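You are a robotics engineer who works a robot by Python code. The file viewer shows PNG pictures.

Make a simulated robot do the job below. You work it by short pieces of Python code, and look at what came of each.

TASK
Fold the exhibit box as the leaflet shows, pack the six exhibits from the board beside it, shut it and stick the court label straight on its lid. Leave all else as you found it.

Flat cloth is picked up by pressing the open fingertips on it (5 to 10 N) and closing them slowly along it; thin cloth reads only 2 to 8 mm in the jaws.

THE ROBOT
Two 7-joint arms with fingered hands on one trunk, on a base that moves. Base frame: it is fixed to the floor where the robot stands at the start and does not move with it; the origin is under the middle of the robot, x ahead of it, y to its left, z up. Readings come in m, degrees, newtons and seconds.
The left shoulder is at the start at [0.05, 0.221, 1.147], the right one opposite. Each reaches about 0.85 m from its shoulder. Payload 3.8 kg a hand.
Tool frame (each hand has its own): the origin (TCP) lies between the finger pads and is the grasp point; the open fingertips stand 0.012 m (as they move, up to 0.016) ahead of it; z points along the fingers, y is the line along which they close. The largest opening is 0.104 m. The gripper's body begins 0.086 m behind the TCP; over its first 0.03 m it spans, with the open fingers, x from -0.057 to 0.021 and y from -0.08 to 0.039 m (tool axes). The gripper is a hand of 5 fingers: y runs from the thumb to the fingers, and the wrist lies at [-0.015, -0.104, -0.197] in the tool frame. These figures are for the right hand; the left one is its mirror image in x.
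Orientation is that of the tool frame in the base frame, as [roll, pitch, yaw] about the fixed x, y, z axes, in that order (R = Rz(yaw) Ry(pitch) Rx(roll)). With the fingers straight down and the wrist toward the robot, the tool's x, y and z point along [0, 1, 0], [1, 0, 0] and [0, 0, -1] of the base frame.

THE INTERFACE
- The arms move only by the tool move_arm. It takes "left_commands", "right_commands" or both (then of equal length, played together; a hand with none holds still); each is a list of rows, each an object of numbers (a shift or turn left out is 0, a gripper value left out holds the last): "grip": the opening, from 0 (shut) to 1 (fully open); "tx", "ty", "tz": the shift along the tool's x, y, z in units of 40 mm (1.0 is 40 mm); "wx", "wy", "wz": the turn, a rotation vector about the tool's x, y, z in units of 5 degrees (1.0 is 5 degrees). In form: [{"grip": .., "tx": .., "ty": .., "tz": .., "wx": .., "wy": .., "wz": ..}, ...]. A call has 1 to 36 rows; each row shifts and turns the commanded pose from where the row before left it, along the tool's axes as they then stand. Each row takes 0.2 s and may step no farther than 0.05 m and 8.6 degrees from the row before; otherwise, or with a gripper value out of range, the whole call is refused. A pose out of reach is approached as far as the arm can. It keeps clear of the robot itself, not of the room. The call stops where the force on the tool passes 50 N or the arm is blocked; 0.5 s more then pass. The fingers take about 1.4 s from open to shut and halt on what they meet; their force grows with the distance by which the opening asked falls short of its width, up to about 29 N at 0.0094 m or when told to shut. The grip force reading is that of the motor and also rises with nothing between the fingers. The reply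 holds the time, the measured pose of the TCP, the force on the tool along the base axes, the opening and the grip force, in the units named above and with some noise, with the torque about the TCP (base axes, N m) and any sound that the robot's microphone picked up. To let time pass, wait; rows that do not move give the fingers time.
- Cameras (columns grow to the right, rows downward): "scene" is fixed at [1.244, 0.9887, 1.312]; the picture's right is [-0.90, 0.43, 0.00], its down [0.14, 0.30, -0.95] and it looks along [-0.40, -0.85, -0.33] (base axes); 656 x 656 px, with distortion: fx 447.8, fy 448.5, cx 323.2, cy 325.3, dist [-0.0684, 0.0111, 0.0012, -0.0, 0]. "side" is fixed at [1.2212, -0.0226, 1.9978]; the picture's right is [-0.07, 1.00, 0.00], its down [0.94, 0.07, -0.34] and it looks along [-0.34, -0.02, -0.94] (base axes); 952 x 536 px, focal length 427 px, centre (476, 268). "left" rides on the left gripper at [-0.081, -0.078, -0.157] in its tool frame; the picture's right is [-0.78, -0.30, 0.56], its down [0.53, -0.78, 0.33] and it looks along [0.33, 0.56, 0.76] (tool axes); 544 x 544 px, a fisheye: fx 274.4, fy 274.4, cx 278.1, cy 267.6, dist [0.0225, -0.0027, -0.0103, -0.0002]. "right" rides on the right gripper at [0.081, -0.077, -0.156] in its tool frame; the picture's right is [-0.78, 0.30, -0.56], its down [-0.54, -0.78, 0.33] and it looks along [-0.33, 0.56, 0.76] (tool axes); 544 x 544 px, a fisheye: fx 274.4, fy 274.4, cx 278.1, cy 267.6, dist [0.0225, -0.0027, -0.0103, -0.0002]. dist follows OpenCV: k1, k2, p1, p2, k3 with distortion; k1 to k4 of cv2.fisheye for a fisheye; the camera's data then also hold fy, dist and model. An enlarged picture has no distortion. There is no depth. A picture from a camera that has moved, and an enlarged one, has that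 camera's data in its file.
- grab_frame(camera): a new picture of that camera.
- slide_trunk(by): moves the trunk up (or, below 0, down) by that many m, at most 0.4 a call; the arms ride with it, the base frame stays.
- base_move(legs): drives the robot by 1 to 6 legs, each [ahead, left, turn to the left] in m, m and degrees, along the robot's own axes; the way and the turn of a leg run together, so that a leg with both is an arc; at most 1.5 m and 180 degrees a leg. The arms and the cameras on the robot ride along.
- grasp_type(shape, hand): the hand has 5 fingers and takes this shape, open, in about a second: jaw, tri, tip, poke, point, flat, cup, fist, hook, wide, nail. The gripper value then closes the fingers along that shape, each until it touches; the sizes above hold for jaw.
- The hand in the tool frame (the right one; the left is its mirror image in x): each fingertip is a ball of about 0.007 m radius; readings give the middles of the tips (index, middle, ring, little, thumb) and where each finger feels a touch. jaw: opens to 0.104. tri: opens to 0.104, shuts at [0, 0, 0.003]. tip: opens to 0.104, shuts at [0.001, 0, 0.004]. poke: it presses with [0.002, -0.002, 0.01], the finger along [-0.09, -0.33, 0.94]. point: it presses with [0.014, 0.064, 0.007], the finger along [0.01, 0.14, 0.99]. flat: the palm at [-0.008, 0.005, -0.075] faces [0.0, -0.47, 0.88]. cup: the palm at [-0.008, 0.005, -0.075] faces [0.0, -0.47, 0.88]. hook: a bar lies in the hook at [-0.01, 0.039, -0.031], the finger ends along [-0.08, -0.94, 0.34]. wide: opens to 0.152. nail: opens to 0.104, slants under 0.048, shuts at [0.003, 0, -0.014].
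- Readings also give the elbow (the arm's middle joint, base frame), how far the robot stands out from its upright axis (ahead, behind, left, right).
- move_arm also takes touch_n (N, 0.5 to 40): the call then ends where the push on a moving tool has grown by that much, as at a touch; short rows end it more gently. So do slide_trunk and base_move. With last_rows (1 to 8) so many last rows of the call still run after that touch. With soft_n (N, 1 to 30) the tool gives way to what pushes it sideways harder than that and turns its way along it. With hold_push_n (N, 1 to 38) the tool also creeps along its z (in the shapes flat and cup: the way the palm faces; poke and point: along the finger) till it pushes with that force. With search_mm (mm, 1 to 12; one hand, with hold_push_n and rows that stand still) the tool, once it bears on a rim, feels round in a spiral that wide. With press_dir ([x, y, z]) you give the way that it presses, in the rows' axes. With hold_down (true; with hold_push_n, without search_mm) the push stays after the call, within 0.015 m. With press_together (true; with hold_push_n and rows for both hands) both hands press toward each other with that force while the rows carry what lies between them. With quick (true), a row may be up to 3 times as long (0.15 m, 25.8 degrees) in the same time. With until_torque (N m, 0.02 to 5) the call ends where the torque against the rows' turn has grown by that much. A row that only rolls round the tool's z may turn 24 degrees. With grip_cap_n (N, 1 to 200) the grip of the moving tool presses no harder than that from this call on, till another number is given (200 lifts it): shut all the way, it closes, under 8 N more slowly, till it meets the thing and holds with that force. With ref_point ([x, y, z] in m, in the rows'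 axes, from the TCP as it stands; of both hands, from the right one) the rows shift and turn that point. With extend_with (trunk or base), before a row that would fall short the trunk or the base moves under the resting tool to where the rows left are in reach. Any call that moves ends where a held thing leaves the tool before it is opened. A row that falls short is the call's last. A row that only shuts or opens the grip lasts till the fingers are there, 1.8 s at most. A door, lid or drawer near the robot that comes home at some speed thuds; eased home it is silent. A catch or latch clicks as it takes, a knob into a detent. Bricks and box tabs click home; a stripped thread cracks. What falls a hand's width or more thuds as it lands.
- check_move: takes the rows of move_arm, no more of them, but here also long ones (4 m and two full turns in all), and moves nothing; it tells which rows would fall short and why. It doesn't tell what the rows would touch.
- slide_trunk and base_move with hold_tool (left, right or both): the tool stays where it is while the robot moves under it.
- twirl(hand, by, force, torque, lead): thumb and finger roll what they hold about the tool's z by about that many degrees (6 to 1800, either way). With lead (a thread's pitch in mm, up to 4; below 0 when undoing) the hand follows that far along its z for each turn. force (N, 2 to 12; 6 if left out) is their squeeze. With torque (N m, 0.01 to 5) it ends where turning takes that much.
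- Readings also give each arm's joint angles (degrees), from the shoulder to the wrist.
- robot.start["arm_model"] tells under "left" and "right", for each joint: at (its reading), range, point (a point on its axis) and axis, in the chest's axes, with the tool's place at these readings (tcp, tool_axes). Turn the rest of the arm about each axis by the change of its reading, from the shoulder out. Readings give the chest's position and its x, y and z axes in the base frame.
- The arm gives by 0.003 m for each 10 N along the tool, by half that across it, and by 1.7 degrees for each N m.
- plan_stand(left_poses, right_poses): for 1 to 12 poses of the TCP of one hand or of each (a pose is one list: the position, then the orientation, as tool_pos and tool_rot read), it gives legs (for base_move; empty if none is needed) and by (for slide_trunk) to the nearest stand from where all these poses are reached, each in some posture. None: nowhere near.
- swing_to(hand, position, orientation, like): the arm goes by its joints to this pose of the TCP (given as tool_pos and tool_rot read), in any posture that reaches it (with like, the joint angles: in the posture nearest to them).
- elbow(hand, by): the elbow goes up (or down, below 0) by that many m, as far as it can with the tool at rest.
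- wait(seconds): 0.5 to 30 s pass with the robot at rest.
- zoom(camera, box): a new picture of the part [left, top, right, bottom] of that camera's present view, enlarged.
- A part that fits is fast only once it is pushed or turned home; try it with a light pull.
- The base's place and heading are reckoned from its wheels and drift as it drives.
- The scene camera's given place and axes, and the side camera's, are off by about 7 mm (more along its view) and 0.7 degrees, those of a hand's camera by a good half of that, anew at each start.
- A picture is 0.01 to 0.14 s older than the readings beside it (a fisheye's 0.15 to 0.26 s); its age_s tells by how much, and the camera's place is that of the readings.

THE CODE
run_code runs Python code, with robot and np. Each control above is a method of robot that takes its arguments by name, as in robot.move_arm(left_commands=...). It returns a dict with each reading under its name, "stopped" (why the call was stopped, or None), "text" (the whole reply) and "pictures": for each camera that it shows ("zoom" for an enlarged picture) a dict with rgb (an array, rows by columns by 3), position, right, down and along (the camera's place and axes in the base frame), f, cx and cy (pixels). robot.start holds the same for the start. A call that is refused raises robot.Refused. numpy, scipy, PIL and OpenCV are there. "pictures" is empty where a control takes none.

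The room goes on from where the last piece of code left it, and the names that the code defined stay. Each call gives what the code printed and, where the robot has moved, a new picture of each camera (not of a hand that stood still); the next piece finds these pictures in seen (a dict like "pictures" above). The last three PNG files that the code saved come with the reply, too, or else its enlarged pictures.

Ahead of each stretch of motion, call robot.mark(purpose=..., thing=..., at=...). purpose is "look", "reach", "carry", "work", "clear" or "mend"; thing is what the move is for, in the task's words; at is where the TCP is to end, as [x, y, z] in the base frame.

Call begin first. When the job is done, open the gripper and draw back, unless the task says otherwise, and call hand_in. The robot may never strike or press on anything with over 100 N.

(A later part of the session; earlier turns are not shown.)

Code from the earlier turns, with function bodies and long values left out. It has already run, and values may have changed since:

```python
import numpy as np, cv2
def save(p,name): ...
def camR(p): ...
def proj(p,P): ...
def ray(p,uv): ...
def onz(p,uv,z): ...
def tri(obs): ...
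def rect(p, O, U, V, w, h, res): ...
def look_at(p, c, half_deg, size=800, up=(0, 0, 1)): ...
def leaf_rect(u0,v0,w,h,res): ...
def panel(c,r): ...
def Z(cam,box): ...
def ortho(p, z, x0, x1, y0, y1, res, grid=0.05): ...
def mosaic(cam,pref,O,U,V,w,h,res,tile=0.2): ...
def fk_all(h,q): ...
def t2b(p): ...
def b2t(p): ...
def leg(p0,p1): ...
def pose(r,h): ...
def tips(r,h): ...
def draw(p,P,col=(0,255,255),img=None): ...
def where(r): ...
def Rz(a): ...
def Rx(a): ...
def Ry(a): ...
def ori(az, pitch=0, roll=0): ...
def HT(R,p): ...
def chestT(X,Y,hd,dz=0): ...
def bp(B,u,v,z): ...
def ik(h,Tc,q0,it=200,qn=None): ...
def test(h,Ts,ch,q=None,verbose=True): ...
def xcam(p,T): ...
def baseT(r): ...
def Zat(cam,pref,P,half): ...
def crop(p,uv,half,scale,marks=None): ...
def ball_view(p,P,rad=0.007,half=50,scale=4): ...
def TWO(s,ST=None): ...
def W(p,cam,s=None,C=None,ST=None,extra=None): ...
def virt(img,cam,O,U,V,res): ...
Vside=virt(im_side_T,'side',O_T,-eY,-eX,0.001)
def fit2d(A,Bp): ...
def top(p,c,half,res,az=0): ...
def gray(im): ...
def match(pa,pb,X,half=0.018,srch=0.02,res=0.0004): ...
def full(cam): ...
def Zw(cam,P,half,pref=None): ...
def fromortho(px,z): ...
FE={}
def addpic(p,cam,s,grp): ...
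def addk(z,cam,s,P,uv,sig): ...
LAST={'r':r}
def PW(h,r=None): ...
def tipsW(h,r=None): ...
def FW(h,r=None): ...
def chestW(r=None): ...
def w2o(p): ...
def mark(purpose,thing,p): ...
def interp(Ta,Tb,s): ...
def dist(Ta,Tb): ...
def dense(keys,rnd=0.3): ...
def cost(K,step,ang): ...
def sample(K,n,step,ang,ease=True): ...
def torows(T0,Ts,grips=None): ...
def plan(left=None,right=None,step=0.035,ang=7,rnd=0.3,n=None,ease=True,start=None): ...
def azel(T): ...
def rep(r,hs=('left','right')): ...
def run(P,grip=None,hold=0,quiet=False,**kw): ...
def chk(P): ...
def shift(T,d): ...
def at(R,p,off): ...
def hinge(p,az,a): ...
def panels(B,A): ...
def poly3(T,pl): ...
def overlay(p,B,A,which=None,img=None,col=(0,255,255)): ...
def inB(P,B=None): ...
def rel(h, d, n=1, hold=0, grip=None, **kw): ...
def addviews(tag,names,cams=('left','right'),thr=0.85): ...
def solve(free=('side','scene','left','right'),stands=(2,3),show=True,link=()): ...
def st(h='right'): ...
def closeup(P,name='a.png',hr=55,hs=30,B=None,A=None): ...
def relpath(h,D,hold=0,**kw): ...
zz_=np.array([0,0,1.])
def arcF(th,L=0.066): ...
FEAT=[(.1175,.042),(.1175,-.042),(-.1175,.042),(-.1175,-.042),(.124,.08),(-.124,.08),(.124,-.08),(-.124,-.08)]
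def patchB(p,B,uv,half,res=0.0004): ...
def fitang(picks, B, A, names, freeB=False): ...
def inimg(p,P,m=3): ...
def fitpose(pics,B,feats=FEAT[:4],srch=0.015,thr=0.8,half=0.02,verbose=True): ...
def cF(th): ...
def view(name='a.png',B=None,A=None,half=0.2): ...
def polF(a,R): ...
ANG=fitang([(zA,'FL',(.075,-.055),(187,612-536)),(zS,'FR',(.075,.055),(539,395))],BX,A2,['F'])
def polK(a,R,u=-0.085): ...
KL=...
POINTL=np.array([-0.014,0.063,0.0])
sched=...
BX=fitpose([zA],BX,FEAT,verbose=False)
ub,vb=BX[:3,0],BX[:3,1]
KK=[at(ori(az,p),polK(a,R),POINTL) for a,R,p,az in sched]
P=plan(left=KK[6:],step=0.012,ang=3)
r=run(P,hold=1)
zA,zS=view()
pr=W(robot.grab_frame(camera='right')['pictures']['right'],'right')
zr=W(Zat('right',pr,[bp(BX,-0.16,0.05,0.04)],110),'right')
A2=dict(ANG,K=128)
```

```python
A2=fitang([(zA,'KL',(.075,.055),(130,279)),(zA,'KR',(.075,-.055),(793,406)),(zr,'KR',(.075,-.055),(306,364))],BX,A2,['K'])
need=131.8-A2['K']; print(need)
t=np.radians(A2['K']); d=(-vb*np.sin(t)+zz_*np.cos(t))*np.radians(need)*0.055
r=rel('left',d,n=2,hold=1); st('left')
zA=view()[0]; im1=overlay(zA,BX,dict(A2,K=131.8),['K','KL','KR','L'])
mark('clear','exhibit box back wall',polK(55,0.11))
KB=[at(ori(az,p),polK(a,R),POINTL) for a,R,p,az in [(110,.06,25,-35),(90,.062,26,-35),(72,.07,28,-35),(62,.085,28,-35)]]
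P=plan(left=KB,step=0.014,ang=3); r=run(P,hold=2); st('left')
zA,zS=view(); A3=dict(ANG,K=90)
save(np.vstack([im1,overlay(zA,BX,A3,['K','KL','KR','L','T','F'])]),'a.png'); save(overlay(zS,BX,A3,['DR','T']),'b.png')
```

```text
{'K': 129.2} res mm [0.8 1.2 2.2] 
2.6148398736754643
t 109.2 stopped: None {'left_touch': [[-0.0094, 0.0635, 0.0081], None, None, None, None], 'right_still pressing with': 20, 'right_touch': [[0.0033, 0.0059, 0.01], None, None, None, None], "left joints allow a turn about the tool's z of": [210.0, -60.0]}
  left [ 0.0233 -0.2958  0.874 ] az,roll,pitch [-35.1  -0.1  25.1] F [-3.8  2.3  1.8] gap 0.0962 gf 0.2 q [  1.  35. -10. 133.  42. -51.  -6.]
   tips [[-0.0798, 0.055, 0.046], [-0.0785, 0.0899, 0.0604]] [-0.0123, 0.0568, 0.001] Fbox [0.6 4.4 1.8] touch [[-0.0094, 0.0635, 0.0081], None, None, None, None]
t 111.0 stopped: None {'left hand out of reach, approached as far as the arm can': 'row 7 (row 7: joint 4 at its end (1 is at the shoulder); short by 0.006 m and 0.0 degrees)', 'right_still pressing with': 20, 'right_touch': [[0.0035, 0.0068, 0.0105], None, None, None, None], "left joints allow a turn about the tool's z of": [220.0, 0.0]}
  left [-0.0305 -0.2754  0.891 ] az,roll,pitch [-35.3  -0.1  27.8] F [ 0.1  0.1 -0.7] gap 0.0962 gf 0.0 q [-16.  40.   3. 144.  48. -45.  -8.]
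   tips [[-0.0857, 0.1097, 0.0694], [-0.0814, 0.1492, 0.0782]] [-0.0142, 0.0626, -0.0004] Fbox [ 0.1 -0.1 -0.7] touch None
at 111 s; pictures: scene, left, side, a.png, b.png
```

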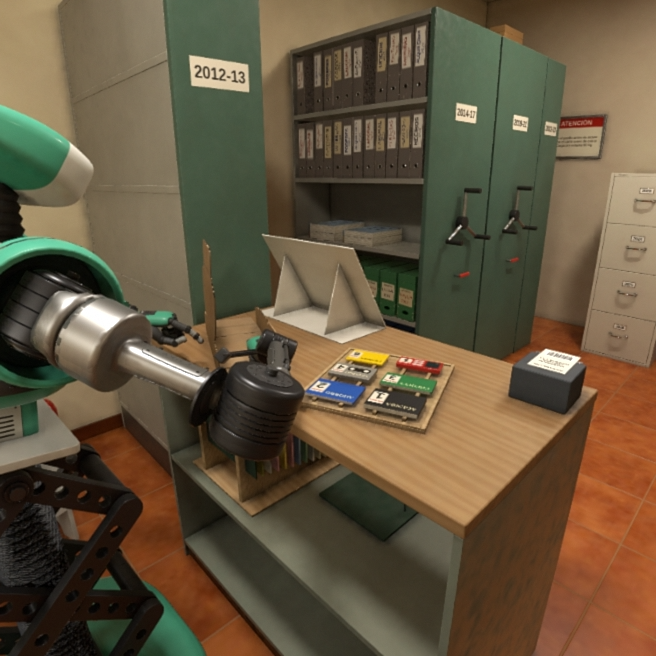

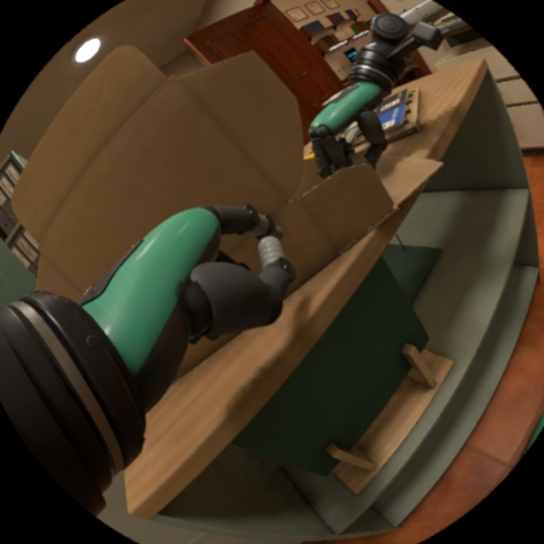

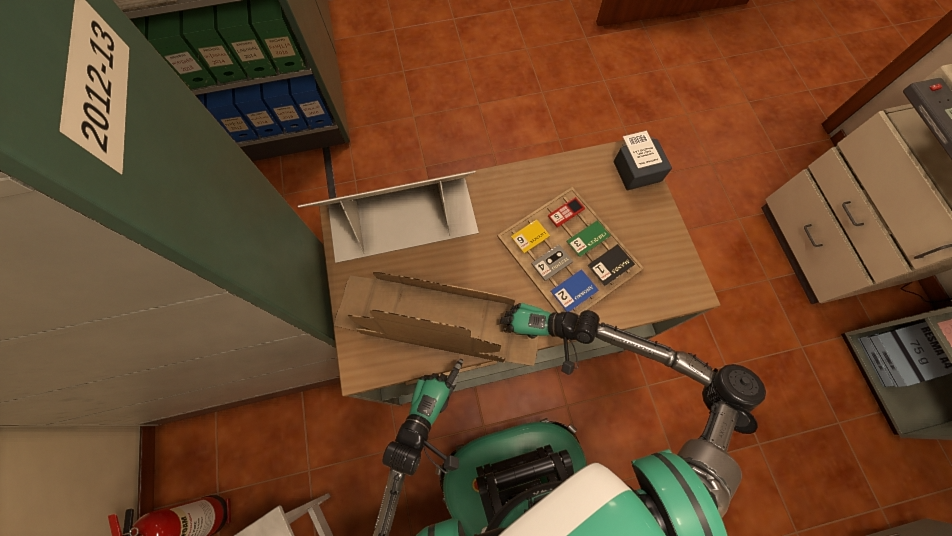

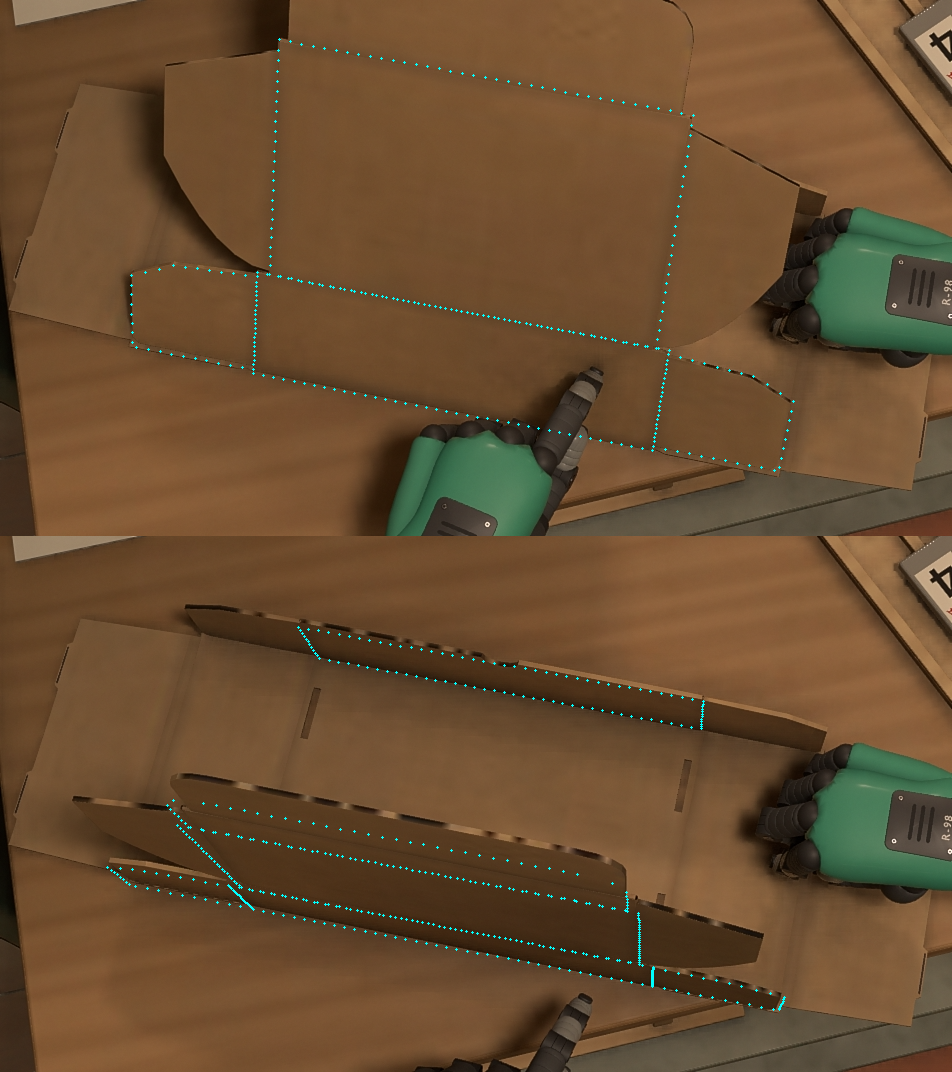

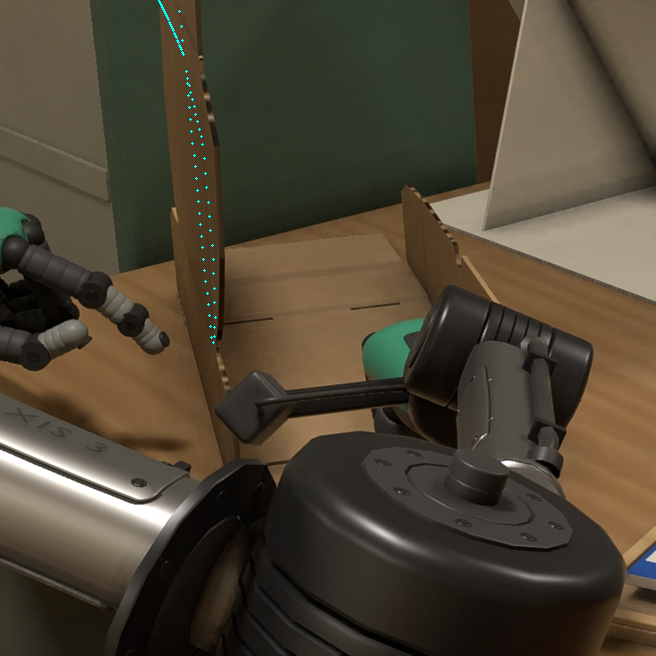

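```python
BX=fitpose([zA],BX,FEAT,verbose=False); ub,vb=BX[:3,0],BX[:3,1]; AZ=np.degrees(np.arctan2(ub[1],ub[0]))
ANG['K']=92; ANG=fitang([(zA,'T',(.067,.086),(212,778-536)),(zA,'DL',(.064,.126),(74,799-536)),(zA,'DR',(.064,-.126),(763,937-536)),(zA,'KL',(.075,.055),(109,861-536))],BX,ANG,['K','L'])
VS=W(Vside,'side'); BOARD=np.array([onz(VS,px,0.862) for px in [(603,303),(721,606),(986,503),(866,202)]]); print(np.round(BOARD,3))
def segd(P,a,b):
    t=np.clip((P[:,:2]-a[:2])@(b-a)[:2]/np.sum((b-a)[:2]**2),0,1); return np.linalg.norm(P[:,:2]-a[:2]-t[:,None]*(b-a)[:2],axis=1).min()
def clear(B,A):
    Pn=panels(B,A); Q=np.vstack([np.linspace(*(poly3(Pn[n][0],[(.0745,-.075),(.0745,.075)])),8) for n in('RL','RR')])
    return np.round([segd(Q,BOARD[0],BOARD[1]),0.368-Q[:,0].max(),segd(Q,np.array([0.135,0,0]),np.array([0.5,0,0]))],3)
ZB=BX[2,3]
def boxpose(X,Y,az): return HT(Rz(az),[X,Y,ZB])
st1=[(BX[0,3],BX[1,3],AZ),(0.10,-0.288,60),(0.068,-0.29,45),(0.058,-0.29,25),(0.055,-0.29,0),(0.055,-0.29,-20)]
st2=[(0.055,-0.29,-20),(0.055,-0.288,-45),(0.052,-0.288,-68),(0.05,-0.29,-90)]
G1=HT(ori(90,-4,-25),[-0.085,-0.0785,0.05]); G2=HT(ori(90,0,5),[0.055,-0.0785,0.052])
for s in st1+st2: print(s,clear(boxpose(*s),ANG))
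o=test('right',[boxpose(*s)@G1 for s in st1],chestW(),q=LAST['r']['right_joint angles'])
o=test('right',[boxpose(*s)@G2 for s in st2],chestW(),q=o[-1][0])
```

```text
pose [ 0.1436 -0.2853  0.8512] az 65.49 res 0.0002 2
{'K': 91.5, 'L': -1.3} res mm [163.4   3.4   2.7   1.9] 
[[ 0.346 -0.502  0.862]
 [ 0.047 -0.619  0.862]
 [ 0.15  -0.881  0.862]
 [ 0.447 -0.762  0.862]]
(np.float64(0.14360173716014393), np.float64(-0.2852778937136661), np.float64(65.48762798713216)) [0.028 0.04  0.   ]
(0.1, -0.288, 60) [0.057 0.064 0.009]
(0.068, -0.29, 45) [0.146 0.05  0.04 ]
(0.058, -0.29, 25) [0.254 0.025 0.104]
(0.055, -0.29, 0) [0.137 0.034 0.215]
(0.055, -0.29, -20) [0.062 0.025 0.315]
(0.055, -0.29, -20) [0.062 0.025 0.315]
(0.055, -0.288, -45) [0.02  0.063 0.227]
(0.052, -0.288, -68) [0.027 0.142 0.118]
(0.05, -0.29, -90) [0.018 0.243 0.015]
r err 0.0000 [  83.    2.  -53.   31.   92.  -98. -133.] marg 17 el [-0.08 -0.62  1.09] wr [ 0.23 -0.5   1.09]
r err 0.0000 [  72.   18.  -53.   67.   95.  -92. -112.] marg 23 el [-0.1  -0.7   1.03] wr [ 0.17 -0.51  1.09]
r err 0.0000 [ 60.  29. -50.  96.  87. -82. -87.] marg 33 el [-0.13 -0.76  1.  ] wr [ 0.08 -0.52  1.09]
r err 0.0000 [ 52.  33. -49. 117.  70. -75. -56.] marg 27 el [-0.16 -0.78  0.97] wr [-0.01 -0.51  1.09]
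r err 0.0000 [ 50.  28. -57. 129.  41. -80. -17.] marg 15 el [-0.16 -0.75  0.96] wr [-0.1  -0.46  1.09]
r err 0.0000 [ 55.  17. -68. 127.  24. -93.  10.] marg 17 el [-0.14 -0.69  0.96] wr [-0.15 -0.39  1.09]
r err 0.0000 [ 60.  23. -49.  95.  68. -77. -13.] marg 38 el [-0.13 -0.73  0.99] wr [ 0.07 -0.49  1.1 ]
r err 0.0000 [ 55.  28. -52. 114.  48. -79.  24.] marg 30 el [-0.15 -0.75  0.97] wr [-0.01 -0.48  1.1 ]
r err 0.0000 [ 57.  25. -61. 123.  31. -91.  57.] marg 21 el [-0.14 -0.74  0.97] wr [-0.08 -0.44  1.1 ]
r err 0.0000 [  67.   17.  -75.  122.   27. -107.   89.] marg 8 el [-0.11 -0.69  1.  ] wr [-0.13 -0.38  1.1 ]
at 111 s; pictures: none, as the robot has not moved
```

```python
ANG.update(K=91.5,L=0)
TG=BX@G1; mark('reach','exhibit box',TG)
TLready=HT(ori(-45,20),[-0.13,0.03,0.99])
TR1=HT(ori(85,12,-8),bp(BX,-0.17,-0.02,0.125))
P=plan(left=[HT(ori(-40,25),[-0.06,-0.16,0.95]),TLready],right=[shift(PW('right'),[0,0,0.06]),TR1]); r=run(P)
r=robot.grasp_type(shape='jaw',hand='right'); LAST['r']=r
up=-TG[:3,2]
P=plan(right=[shift(TG,up*0.07+[0,0,0.01]),TG]); chk(P); r=run(P,grip={'right':0.42},grip_cap_n=20); print(np.round(inB(tipsW('right')),4))
```

```text
t 112.3 stopped: None {'left hand out of reach, approached as far as the arm can': 'row 1 (row 1: joint 4 at its end (1 is at the shoulder); short by 0.01 m and 0.0 degrees)', 'right_touch': [[0.0022, 0.0028, 0.0093], None, None, None, None], "left joints allow a turn about the tool's z of": [220.0, 0.0], "right joints allow a turn about the tool's z of": [0.0, -170.0]}
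  left [-0.0315 -0.266   0.8944] az,roll,pitch [-35.7   0.   27.3] F [-0.2 -0.1 -0.6] gap 0.0962 gf 0.1 q [-17.  42.   5. 144.  51. -45.  -9.]
  right [ 0.069  -0.4596  0.8608] az,roll,pitch [65.8 -0.1 24.4] F [0.2 0.9 6.1] gap 0.0 gf 0.0 q [ 60.  58. -71. 112.  92. -25. -29.]
right: every row is in reach
right fingertips at the last pose, as now bent (base frame): [[0.906, -0.056, 0.873], [0.907, -0.071, 0.88], [0.898, -0.083, 0.889], [0.898, -0.091, 0.911], [0.835, -0.041, 0.88]]
t 116.9 stopped: None {"right joints allow a turn about the tool's z of": [90.0, -20.0]}
  right [ 0.1777 -0.4009  0.8831] az,roll,pitch [155.2 -24.3  -3.6] F [-0.8  0.7 -0.1] gap 0.043 gf 0.0 q [  85.    5.  -68.   32.  106.  -94. -134.]
[[-0.0926 -0.0502  0.0246]
 [-0.079  -0.0497  0.0307]
 [-0.0659 -0.0495  0.041 ]
 [-0.0572 -0.0462  0.0592]
 [-0.0907 -0.1082  0.0307]]
at 117 s; pictures: scene, right, left, side
```

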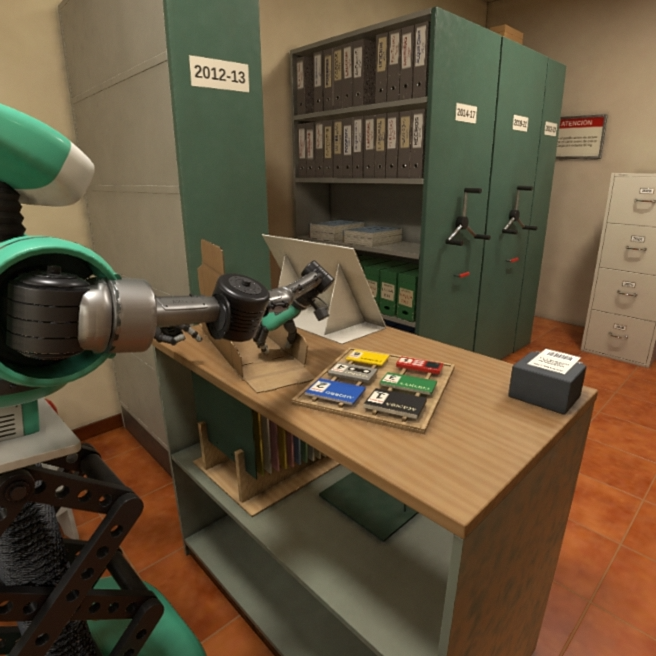

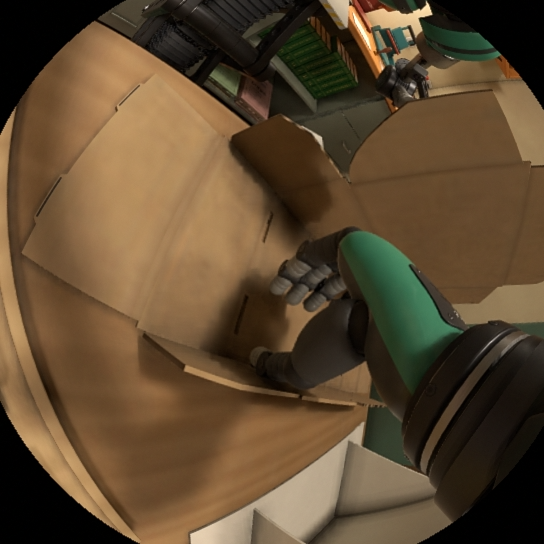

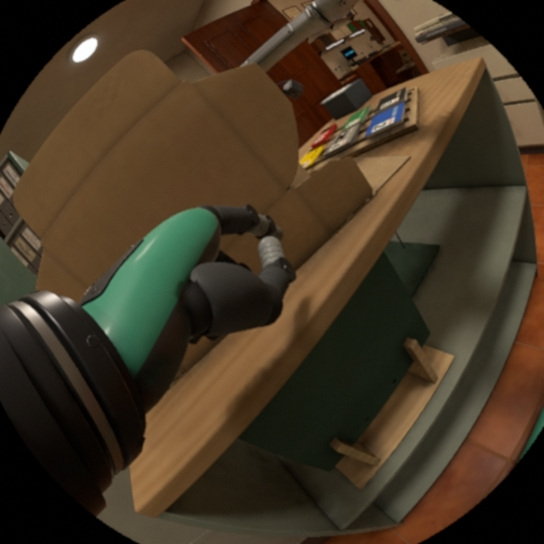

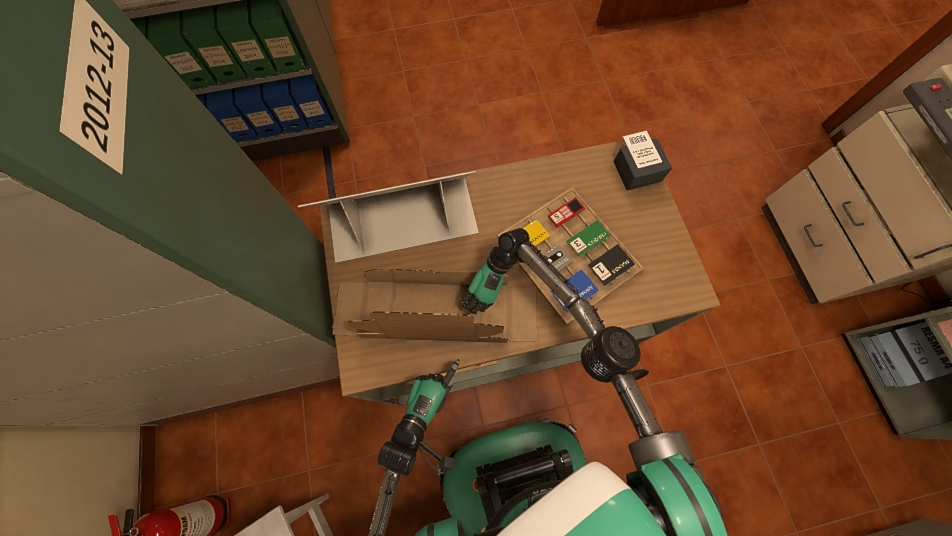

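```python
class Short(Exception): pass
def short(r): return [ (k,v) for k,v in r.items() if 'out of reach' in k or 'short' in k]
def run(P,grip=None,hold=0,quiet=False,ok_stop=False,**kw):
    grip=grip or {}; R={}
    for h,(T0,Ts) in P.items():
        g=grip.get(h); n=len(Ts)
        gs=None if g is None else ([g]+[None]*(n-1) if np.isscalar(g) else list(g))
        R[h]=torows(T0,Ts,gs)+[dict(tx=0.0) for _ in range(hold)]
    n=len(next(iter(R.values()))); k=int(np.ceil(n/36)); m=int(np.ceil(n/k))
    for i in range(0,n,m):
        r=robot.move_arm(**{h+'_commands':v[i:i+m] for h,v in R.items()},**kw); LAST['r']=r
        if r['stopped'] or short(r): break
    if not quiet: rep(r,list(P))
    if short(r) or (r['stopped'] and not ok_stop): raise Short(str(short(r))+str(r['stopped']))
    return r
def rep(r,hs=('left','right')):
    print('t',r['time_s'],'stopped:',(r['stopped'] or '')[:90],{k:v for k,v in r.items() if k not in robot.start and 'joints allow' not in k and 'stopped' not in k})
    for h in hs:
        T=PW(h,r); print(' ',h,np.round(T[:3,3],4),'az,roll,pitch',azel(T),'F',np.round(FW(h,r),1),'gap',r[h+'_finger_gap'],'gf',r[h+'_gripper_force'],'q',np.round(r[h+'_joint angles']))
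zA,zS=view()
Bg=boxpose(0.16,-0.285,74); BX=fitpose([zA],Bg,FEAT,srch=0.03)
BX=fitpose([zA],BX,FEAT)
save(overlay(zA,BX,ANG),'a.png'); save(overlay(W(seen['right'],'right'),BX,ANG),'b.png')
```

```text
side (0.1175, -0.042) 0.96 [ 4.4 -4. ]
too few
   side (0.1175, -0.042) 0.97 [ 4.2 -4.2]
too few
at 117 s; pictures: a.png, b.png
```

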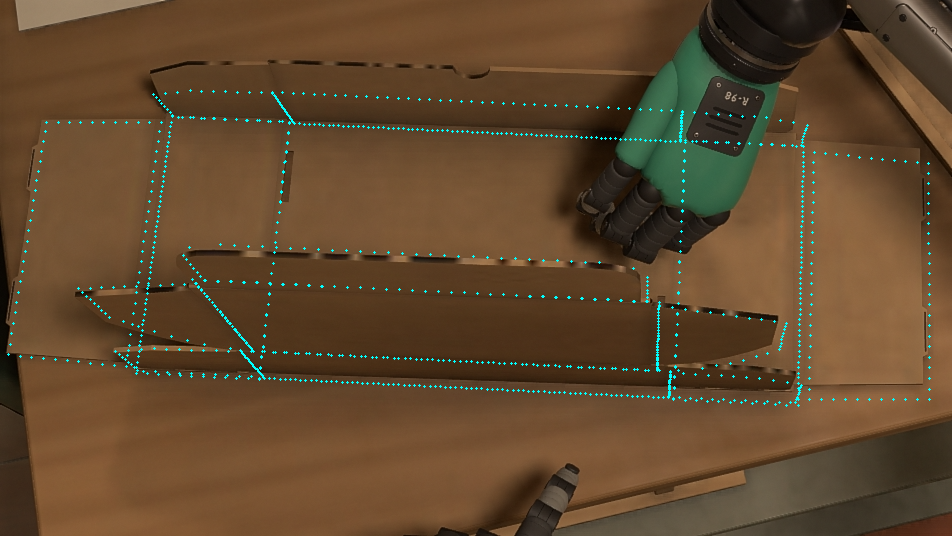

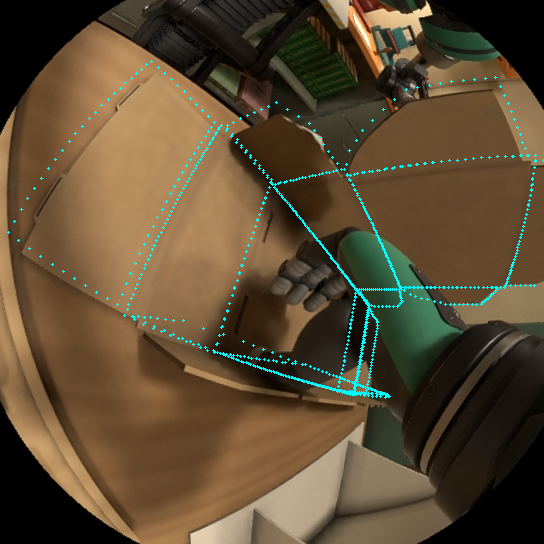

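```python
mark('mend','exhibit box',shift(PW('right'),[0,0,0.08]))
P=plan(right=[shift(PW('right'),BX[:3,1]*0.012+[0,0,0.03]),shift(PW('right'),BX[:3,1]*0.008+[-0.01,0,0.085])],step=0.02); r=run(P)
TLready=HT(ori(-50,25),[-0.11,0.0,0.95])
P=plan(left=[HT(ori(-45,28),[-0.045,-0.17,0.90]),TLready]); chk(P)
zA,zS=view(); save(zA,'a.png'); save(zS,'b.png')
```

```text
t 118.8 stopped:  {}
  right [ 0.1587 -0.3988  0.9675] az,roll,pitch [155.6 -24.1  -3.7] F [0.2 0.4 0.3] gap 0.043 gf 0.1 q [  90.   11.  -66.   47.  109.  -97. -122.]
left: every row is in reach
left fingertips at the last pose, as now bent (base frame): [[1.194, -0.324, 0.977], [1.25, -0.395, 0.999], [1.244, -0.409, 1.002], [1.239, -0.42, 1.007], [1.228, -0.345, 0.988]]
at 119 s; pictures: scene, right, side, a.png, b.png
```

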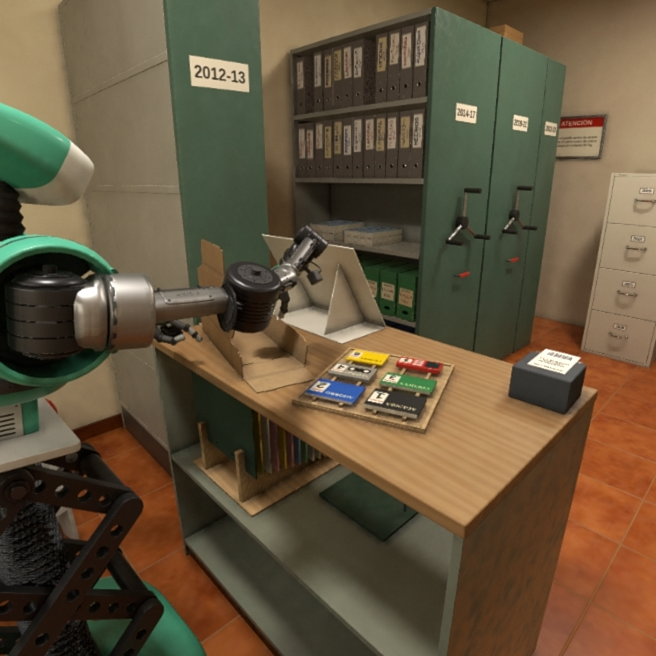

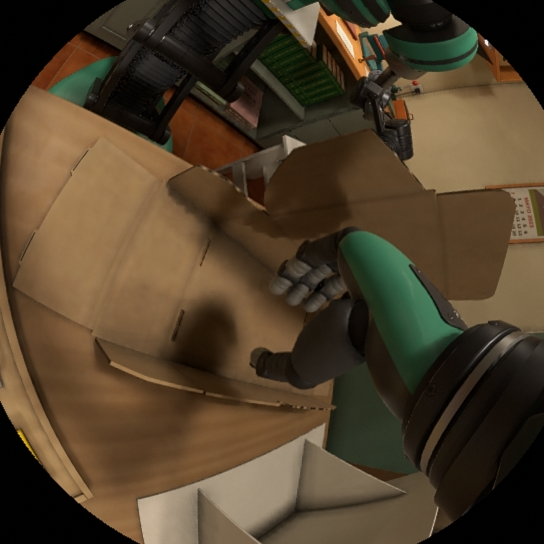

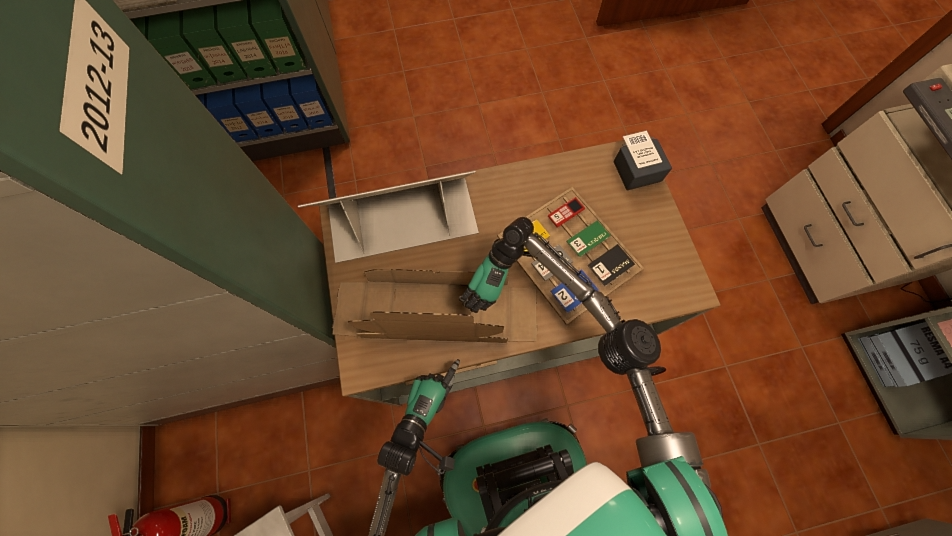

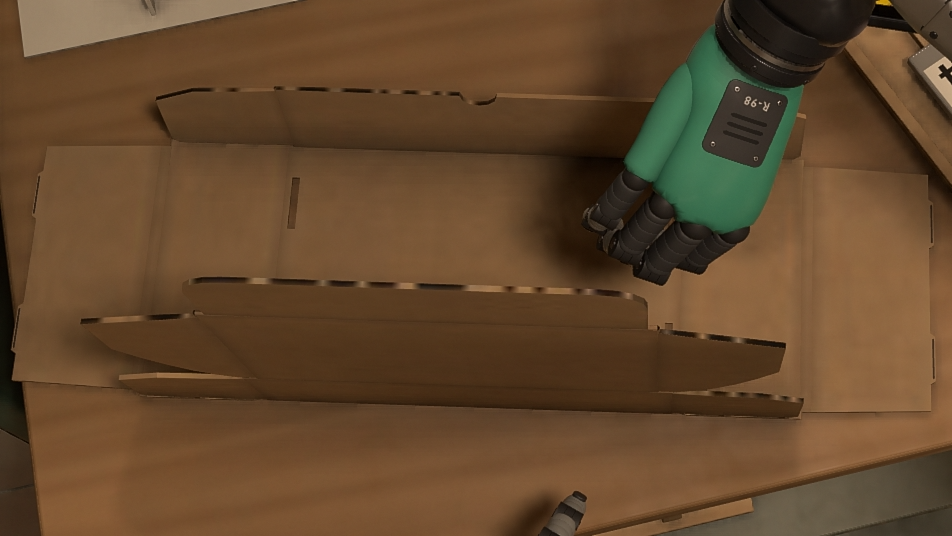

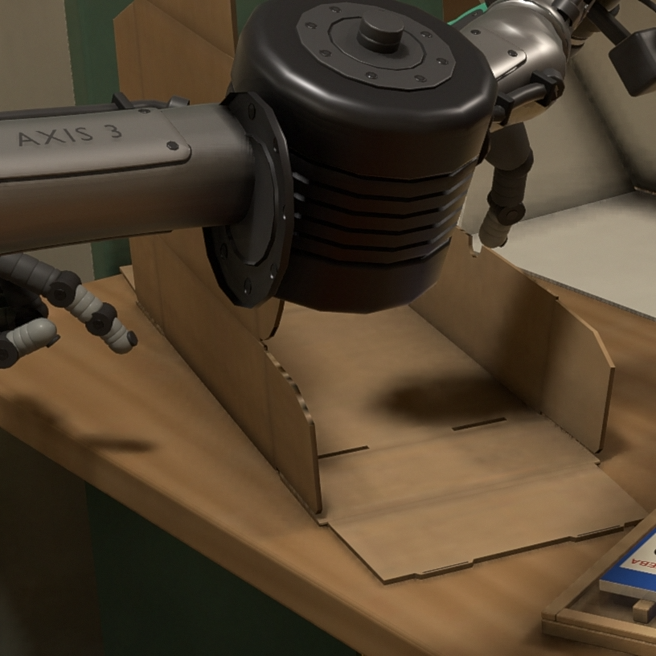

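```python
A2,BX=fitang([(zA,'RL',(.0715,-.0735),(47,147)),(zA,'RL',(.0715,.0735),(13,379)),(zA,'RR',(.0715,.0735),(927,175)),(zA,'RR',(.0715,-.0735),(931,411)),
   (zA,'FL',(.075,-.055),(157,100)),(zS,'FR',(.075,.055),(610,368)),(zA,'F',(.0728,.121),(275,90)),(zA,'KL',(.075,.055),(120,378)),(zA,'DL',(.064,.126),(82,321)),(zA,'DR',(.064,-.126),(785,345))],BX,dict(ANG,F=80),['F','FR','K','L'],freeB=True)
ANG=A2; ub,vb=BX[:3,0],BX[:3,1]; AZ=np.degrees(np.arctan2(ub[1],ub[0])); print(BX[:3,3],AZ,clear(BX,ANG))
zb=W(Zw('side',FE['e2']['X'],50),'side')
for n in ['e2','e1','t1']: print(n,np.round((match(VS,zb,FE[n]['X'],0.016,0.01)[0]-FE[n]['X'])*1000,1) if match(VS,zb,FE[n]['X'],0.016,0.01)[0] is not None else None)
save(overlay(zA,BX,ANG),'a.png')
G1=HT(ori(90,4,-25),[-0.09,-0.0905,0.05])
st1=[(BX[0,3],BX[1,3],AZ),(0.125,-0.289,70),(0.095,-0.29,61),(0.068,-0.29,45),(0.058,-0.29,25),(0.055,-0.29,0),(0.055,-0.29,-20)]
for s in st1: print(np.round(s,3),clear(boxpose(*s),ANG))
o=test('right',[boxpose(*s)@G1 for s in st1],chestW(),q=LAST['r']['right_joint angles'])
```

```text
{'F': 81.9, 'FR': -1.3, 'K': 89.2, 'L': 1.1} res mm [1.  1.4 1.9 1.5 1.2 1.  0.2 1.  1.3 2.8] [ 3.   -5.23  0.81]
[ 0.16584905 -0.28356093  0.85120831] 74.80895848106313 [0.    0.057 0.   ]
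e2 [-0.2 -0.1  0. ]
e1 [-0.2 -0.   0. ]
t1 [-0.2  0.   0. ]
[ 0.166 -0.284 74.809] [0.    0.057 0.   ]
[ 0.125 -0.289 70.   ] [0.02  0.077 0.001]
[ 0.095 -0.29  61.   ] [0.054 0.072 0.01 ]
[ 0.068 -0.29  45.   ] [0.146 0.05  0.04 ]
[ 0.058 -0.29  25.   ] [0.254 0.025 0.104]
[ 0.055 -0.29   0.   ] [0.137 0.034 0.215]
[  0.055  -0.29  -20.   ] [0.062 0.025 0.315]
r err 0.0598 [  90.   -3.  -64.   15.  103. -101. -150.] marg 13 el [-0.07 -0.59  1.12] wr [ 0.24 -0.51  1.09]
r err 0.0175 [  88.   -3.  -54.   15.   95. -105. -146.] marg 10 el [-0.08 -0.59  1.11] wr [ 0.24 -0.51  1.08]
r err 0.0000 [  74.   14.  -53.   54.  100.  -98. -121.] marg 17 el [-0.09 -0.68  1.05] wr [ 0.2  -0.53  1.08]
r err 0.0000 [ 59.  29. -47.  90.  96. -84. -94.] marg 31 el [-0.14 -0.76  1.  ] wr [ 0.1  -0.55  1.08]
r err 0.0000 [ 47.  36. -44. 115.  80. -72. -66.] marg 29 el [-0.18 -0.79  0.97] wr [ 0.   -0.55  1.08]
r err 0.0000 [ 42.  34. -51. 132.  45. -71. -24.] marg 12 el [-0.2  -0.78  0.94] wr [-0.1  -0.5   1.08]
r err 0.0000 [ 43.  22. -63. 134.  18. -86.   3.] marg 10 el [-0.19 -0.72  0.92] wr [-0.16 -0.43  1.08]
at 119 s; pictures: a.png
```

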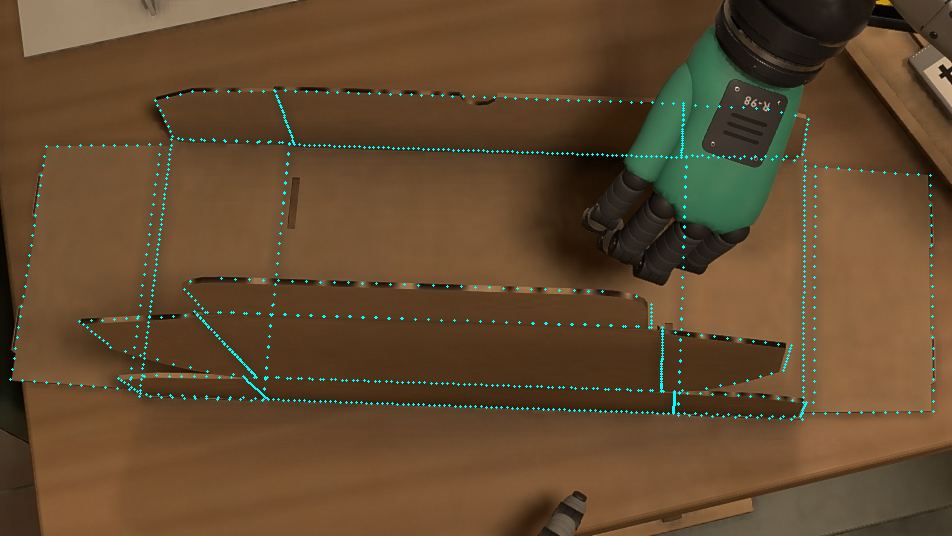

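```python
T1=HT(ori(153,-17,-22),bp(BX,-0.088,-0.081,0.044))
P=plan(left=[HT(ori(-45,28),[-0.045,-0.17,0.90]),TLready],right=[shift(T1,[-0.002,-0.005,0.07]),T1],rnd=0.2); chk(P)
r=run(P); print(np.round(inB(tipsW('right')),4))
```

```text
left: every row is in reach
left fingertips at the last pose, as now bent (base frame): [[1.194, -0.324, 0.977], [1.25, -0.395, 1.0], [1.244, -0.409, 1.002], [1.239, -0.42, 1.007], [1.228, -0.345, 0.988]]
right: every row is in reach
right fingertips at the last pose, as now bent (base frame): [[0.84, -0.075, 0.882], [0.836, -0.089, 0.888], [0.835, -0.103, 0.896], [0.838, -0.114, 0.913], [0.786, -0.06, 0.9]]
t 121.4 stopped:  {}
  left [-1.131e-01 -5.000e-04  9.508e-01] az,roll,pitch [-49.8  -0.1  25.2] F [-0.2  0.6  0.3] gap 0.0962 gf 0.0 q [-32.  45.  58. 113. 118. -82. -63.]
  right [ 0.2236 -0.3909  0.8952] az,roll,pitch [153.  -21.7 -17. ] F [-0.1  0.2  0.4] gap 0.043 gf 0.0 q [  90.   -1.  -72.   26.   99.  -85. -130.]
[[-0.0827 -0.0578  0.0307]
 [-0.069  -0.0601  0.0361]
 [-0.0554 -0.0618  0.0456]
 [-0.0444 -0.0577  0.0624]
 [-0.0965 -0.1114  0.0491]]
at 121 s; pictures: scene, right, left, side
```

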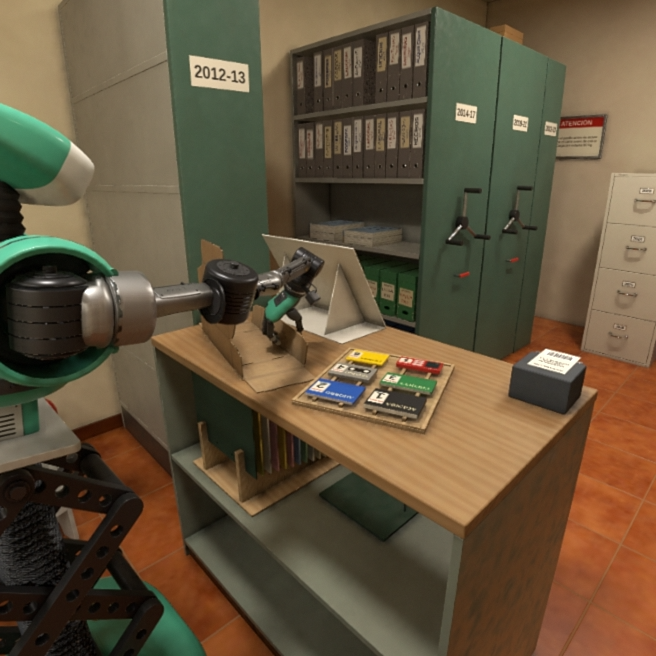

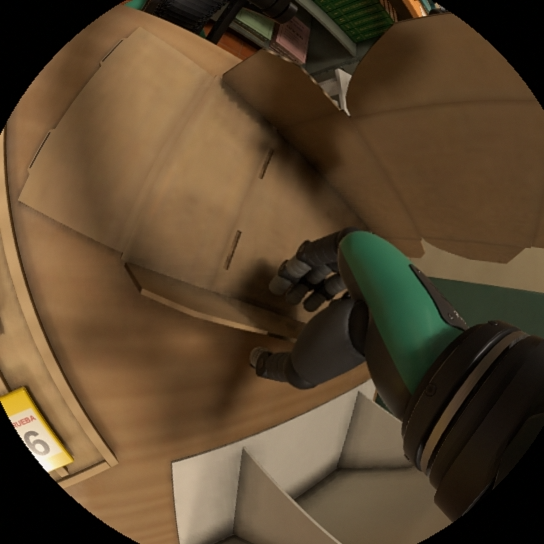

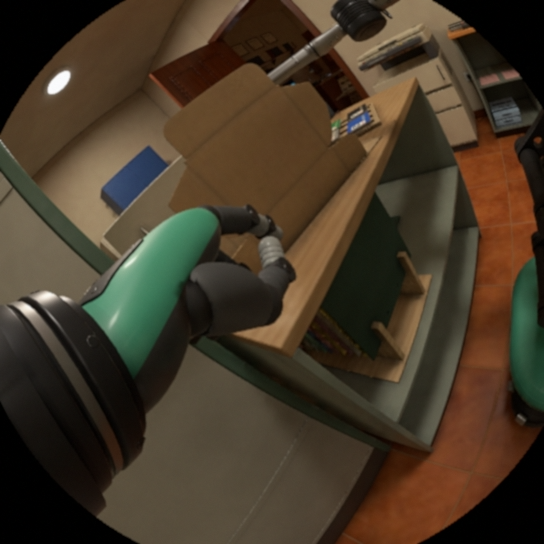

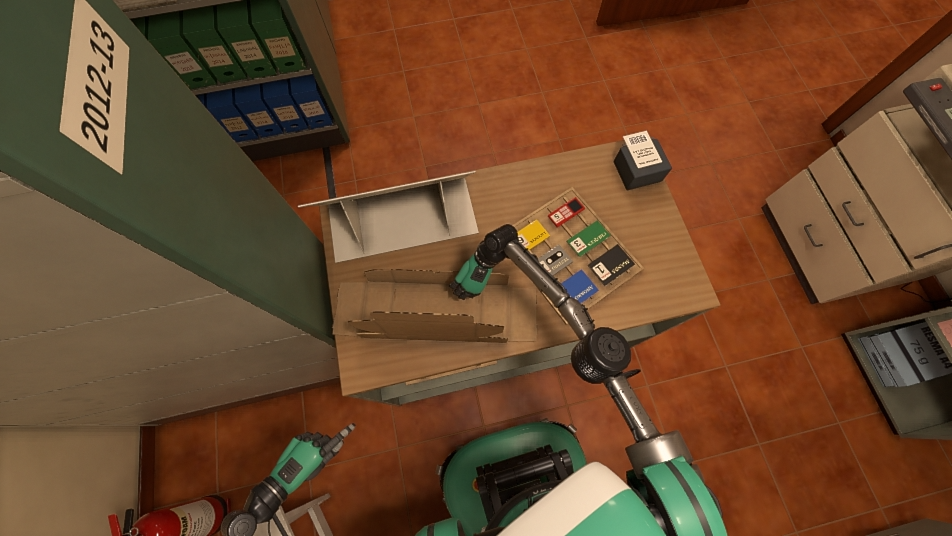

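```python
th=np.array(r['right_fingertips'][4]); p0=tipsW('right')[4]
T2=at(ori(152,0,-25),p0+[-0.092,-0.002,-0.002],th); mark('carry','exhibit box',T2)
r=run(plan(right=[T2],step=0.012))
zA,zS=view(); pr=W(seen['right'],'right')
Bg=boxpose(0.10,-0.288,63); save(overlay(zA,Bg,ANG),'a.png')
```

```text
t 123.9 stopped:  {'right_touch': [None, None, None, None, [-0.0006, -0.0227, 0.0027]]}
  right [ 0.1277 -0.3953  0.9005] az,roll,pitch [ 1.52e+02 -2.55e+01  1.00e-01] F [0.  0.1 0.1] gap 0.0436 gf 0.1 q [  80.   18.  -68.   59.  110.  -88. -119.]
at 124 s; pictures: scene, right, side, a.png
```

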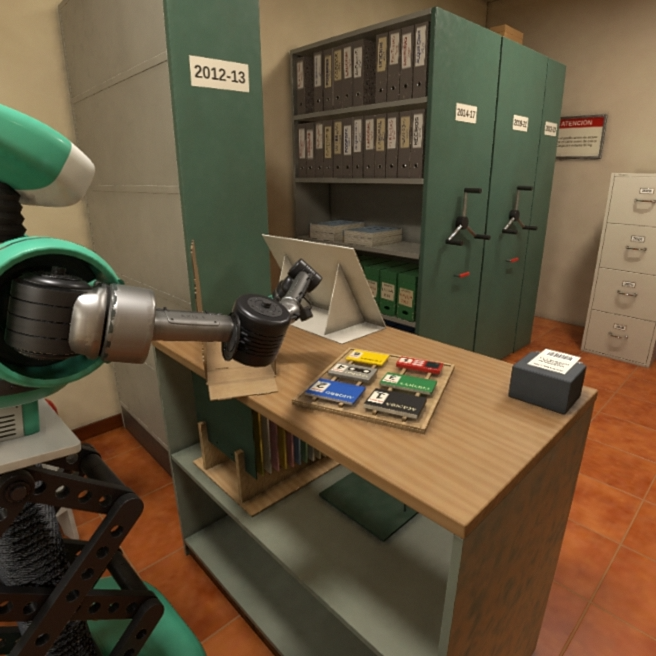

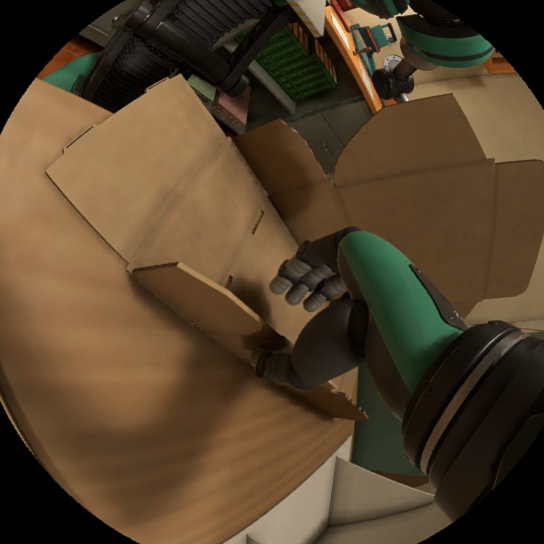

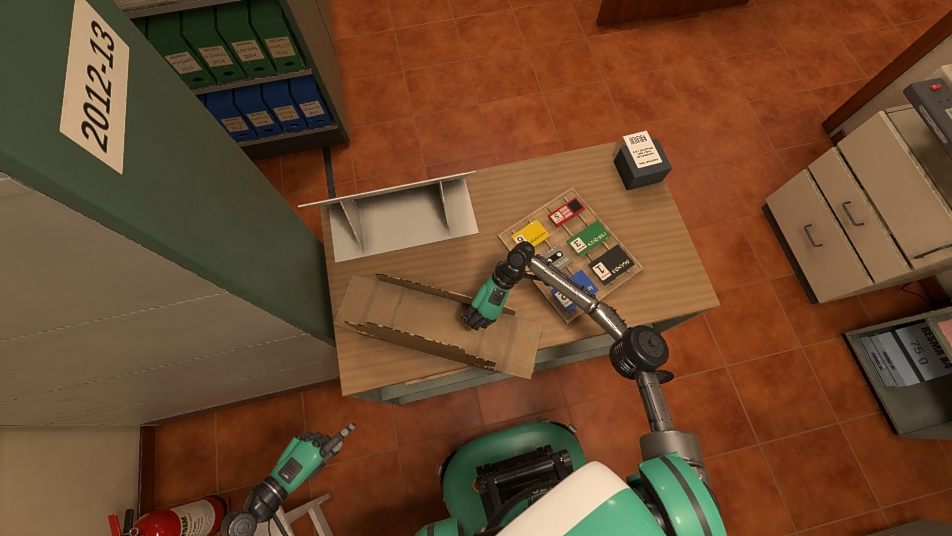

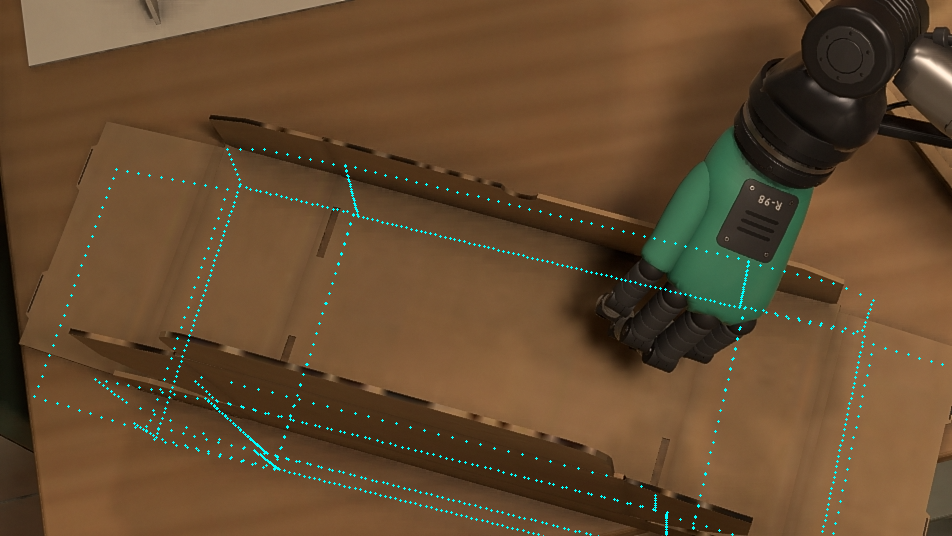

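```python
zA=W(Z('side',[325,255,555,395]),'side')
BX=fitpose([zA],boxpose(0.125,-0.279,61),FEAT,srch=0.02); BX=fitpose([zA],BX,FEAT,verbose=False)
ub,vb=BX[:3,0],BX[:3,1]; AZ=np.degrees(np.arctan2(ub[1],ub[0])); print(clear(BX,ANG)); print(np.round(inB(tipsW('right')),4),np.round(inB(PW('right')[:3,3]),4))
save(overlay(zA,BX,dict(ANG,F=88)),'a.png')
```

```text
side (0.1175, -0.042) 0.95 [ 0.8 -2. ]
too few
too few
[0.053 0.042 0.001]
[[-0.1033 -0.0297  0.0437]
 [-0.0899 -0.0289  0.0501]
 [-0.077  -0.0287  0.0607]
 [-0.0688 -0.0261  0.0792]
 [-0.0984 -0.0893  0.0464]] [[-0.1004 -0.0588  0.0493]]
at 124 s; pictures: a.png
```

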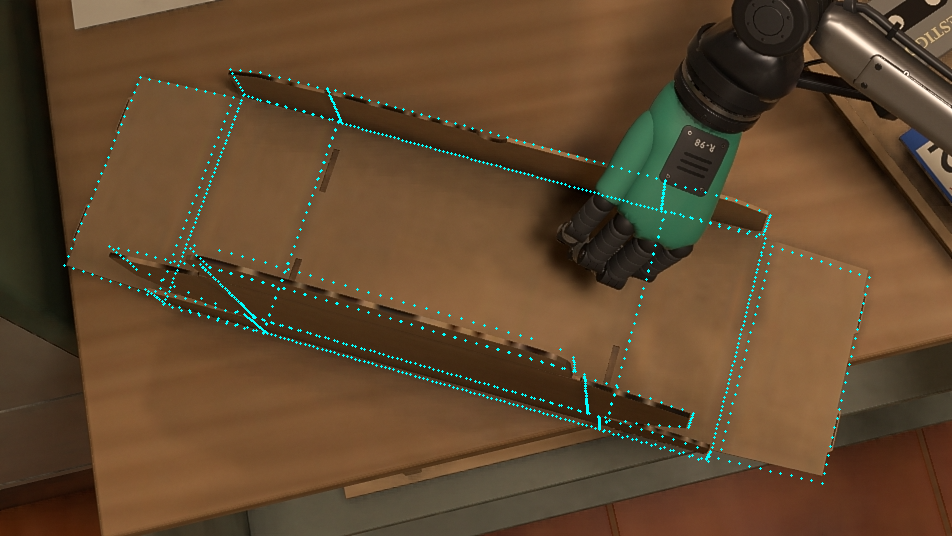

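```python
BX=boxpose(0.1275,-0.279,61.3); ub,vb=BX[:3,0],BX[:3,1]
G1=HT(ori(90,3,-25),[-0.097,-0.086,0.05])
P=plan(right=[BX@G1],n=4,ease=False); r=run(P,grip={'right':[0.3,0.2,0.1,0.0]},hold=3,grip_cap_n=20)
G1=np.linalg.inv(BX)@PW('right')
st1=[(0.095,-0.291,57),(0.068,-0.293,44),(0.058,-0.291,25),(0.055,-0.29,0),(0.055,-0.29,-20)]
K=[boxpose(*s)@G1 for s in st1]; mark('carry','exhibit box',K[-1])
P=plan(right=K,step=0.015,ang=4.5); chk(P); r=run(P)
BX=boxpose(*st1[-1]); zA=W(Z('side',[300,230,600,450]),'side'); save(overlay(zA,BX,ANG),'a.png')
```

```text
t 125.8 stopped:  {'left_mean force': [0.01, 0.14, 0.01], 'right_mean force': [0.41, -0.28, 0.26], 'right_touch': [[0.0073, 0.0021, 0.0038], [-0.0107, 0.0016, 0.0031], [-0.0271, -0.0006, 0.0013], None, [-0.0002, -0.0024, 0.0021]]}
  right [ 0.1584 -0.4057  0.9017] az,roll,pitch [151.3 -24.9   2.7] F [-0.4 -0.   0.3] gap 0.0003 gf 19.9 q [  84.   11.  -67.   41.  111.  -95. -128.]
right: every row is in reach
right fingertips at the last pose, as now bent (base frame): [[1.111, -0.058, 0.896], [1.096, -0.056, 0.904], [1.081, -0.053, 0.914], [1.074, -0.05, 0.932], [1.107, -0.044, 0.899]]
t 130.8 stopped:  {'right_touch': [[0.0065, 0.0005, 0.0039], [-0.0108, 0.0003, 0.0036], [-0.0276, -0.001, 0.0], None, [-0.001, -0.0031, 0.0031]]}
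  right [-0.0677 -0.3389  0.9023] az,roll,pitch [ 70.1 -24.7   2.4] F [-0.3 -0.5 -0.3] gap 0.0003 gf 20.5 q [ 66.  26. -78. 133.  27. -82.  21.]
at 131 s; pictures: scene, right, side, a.png
```

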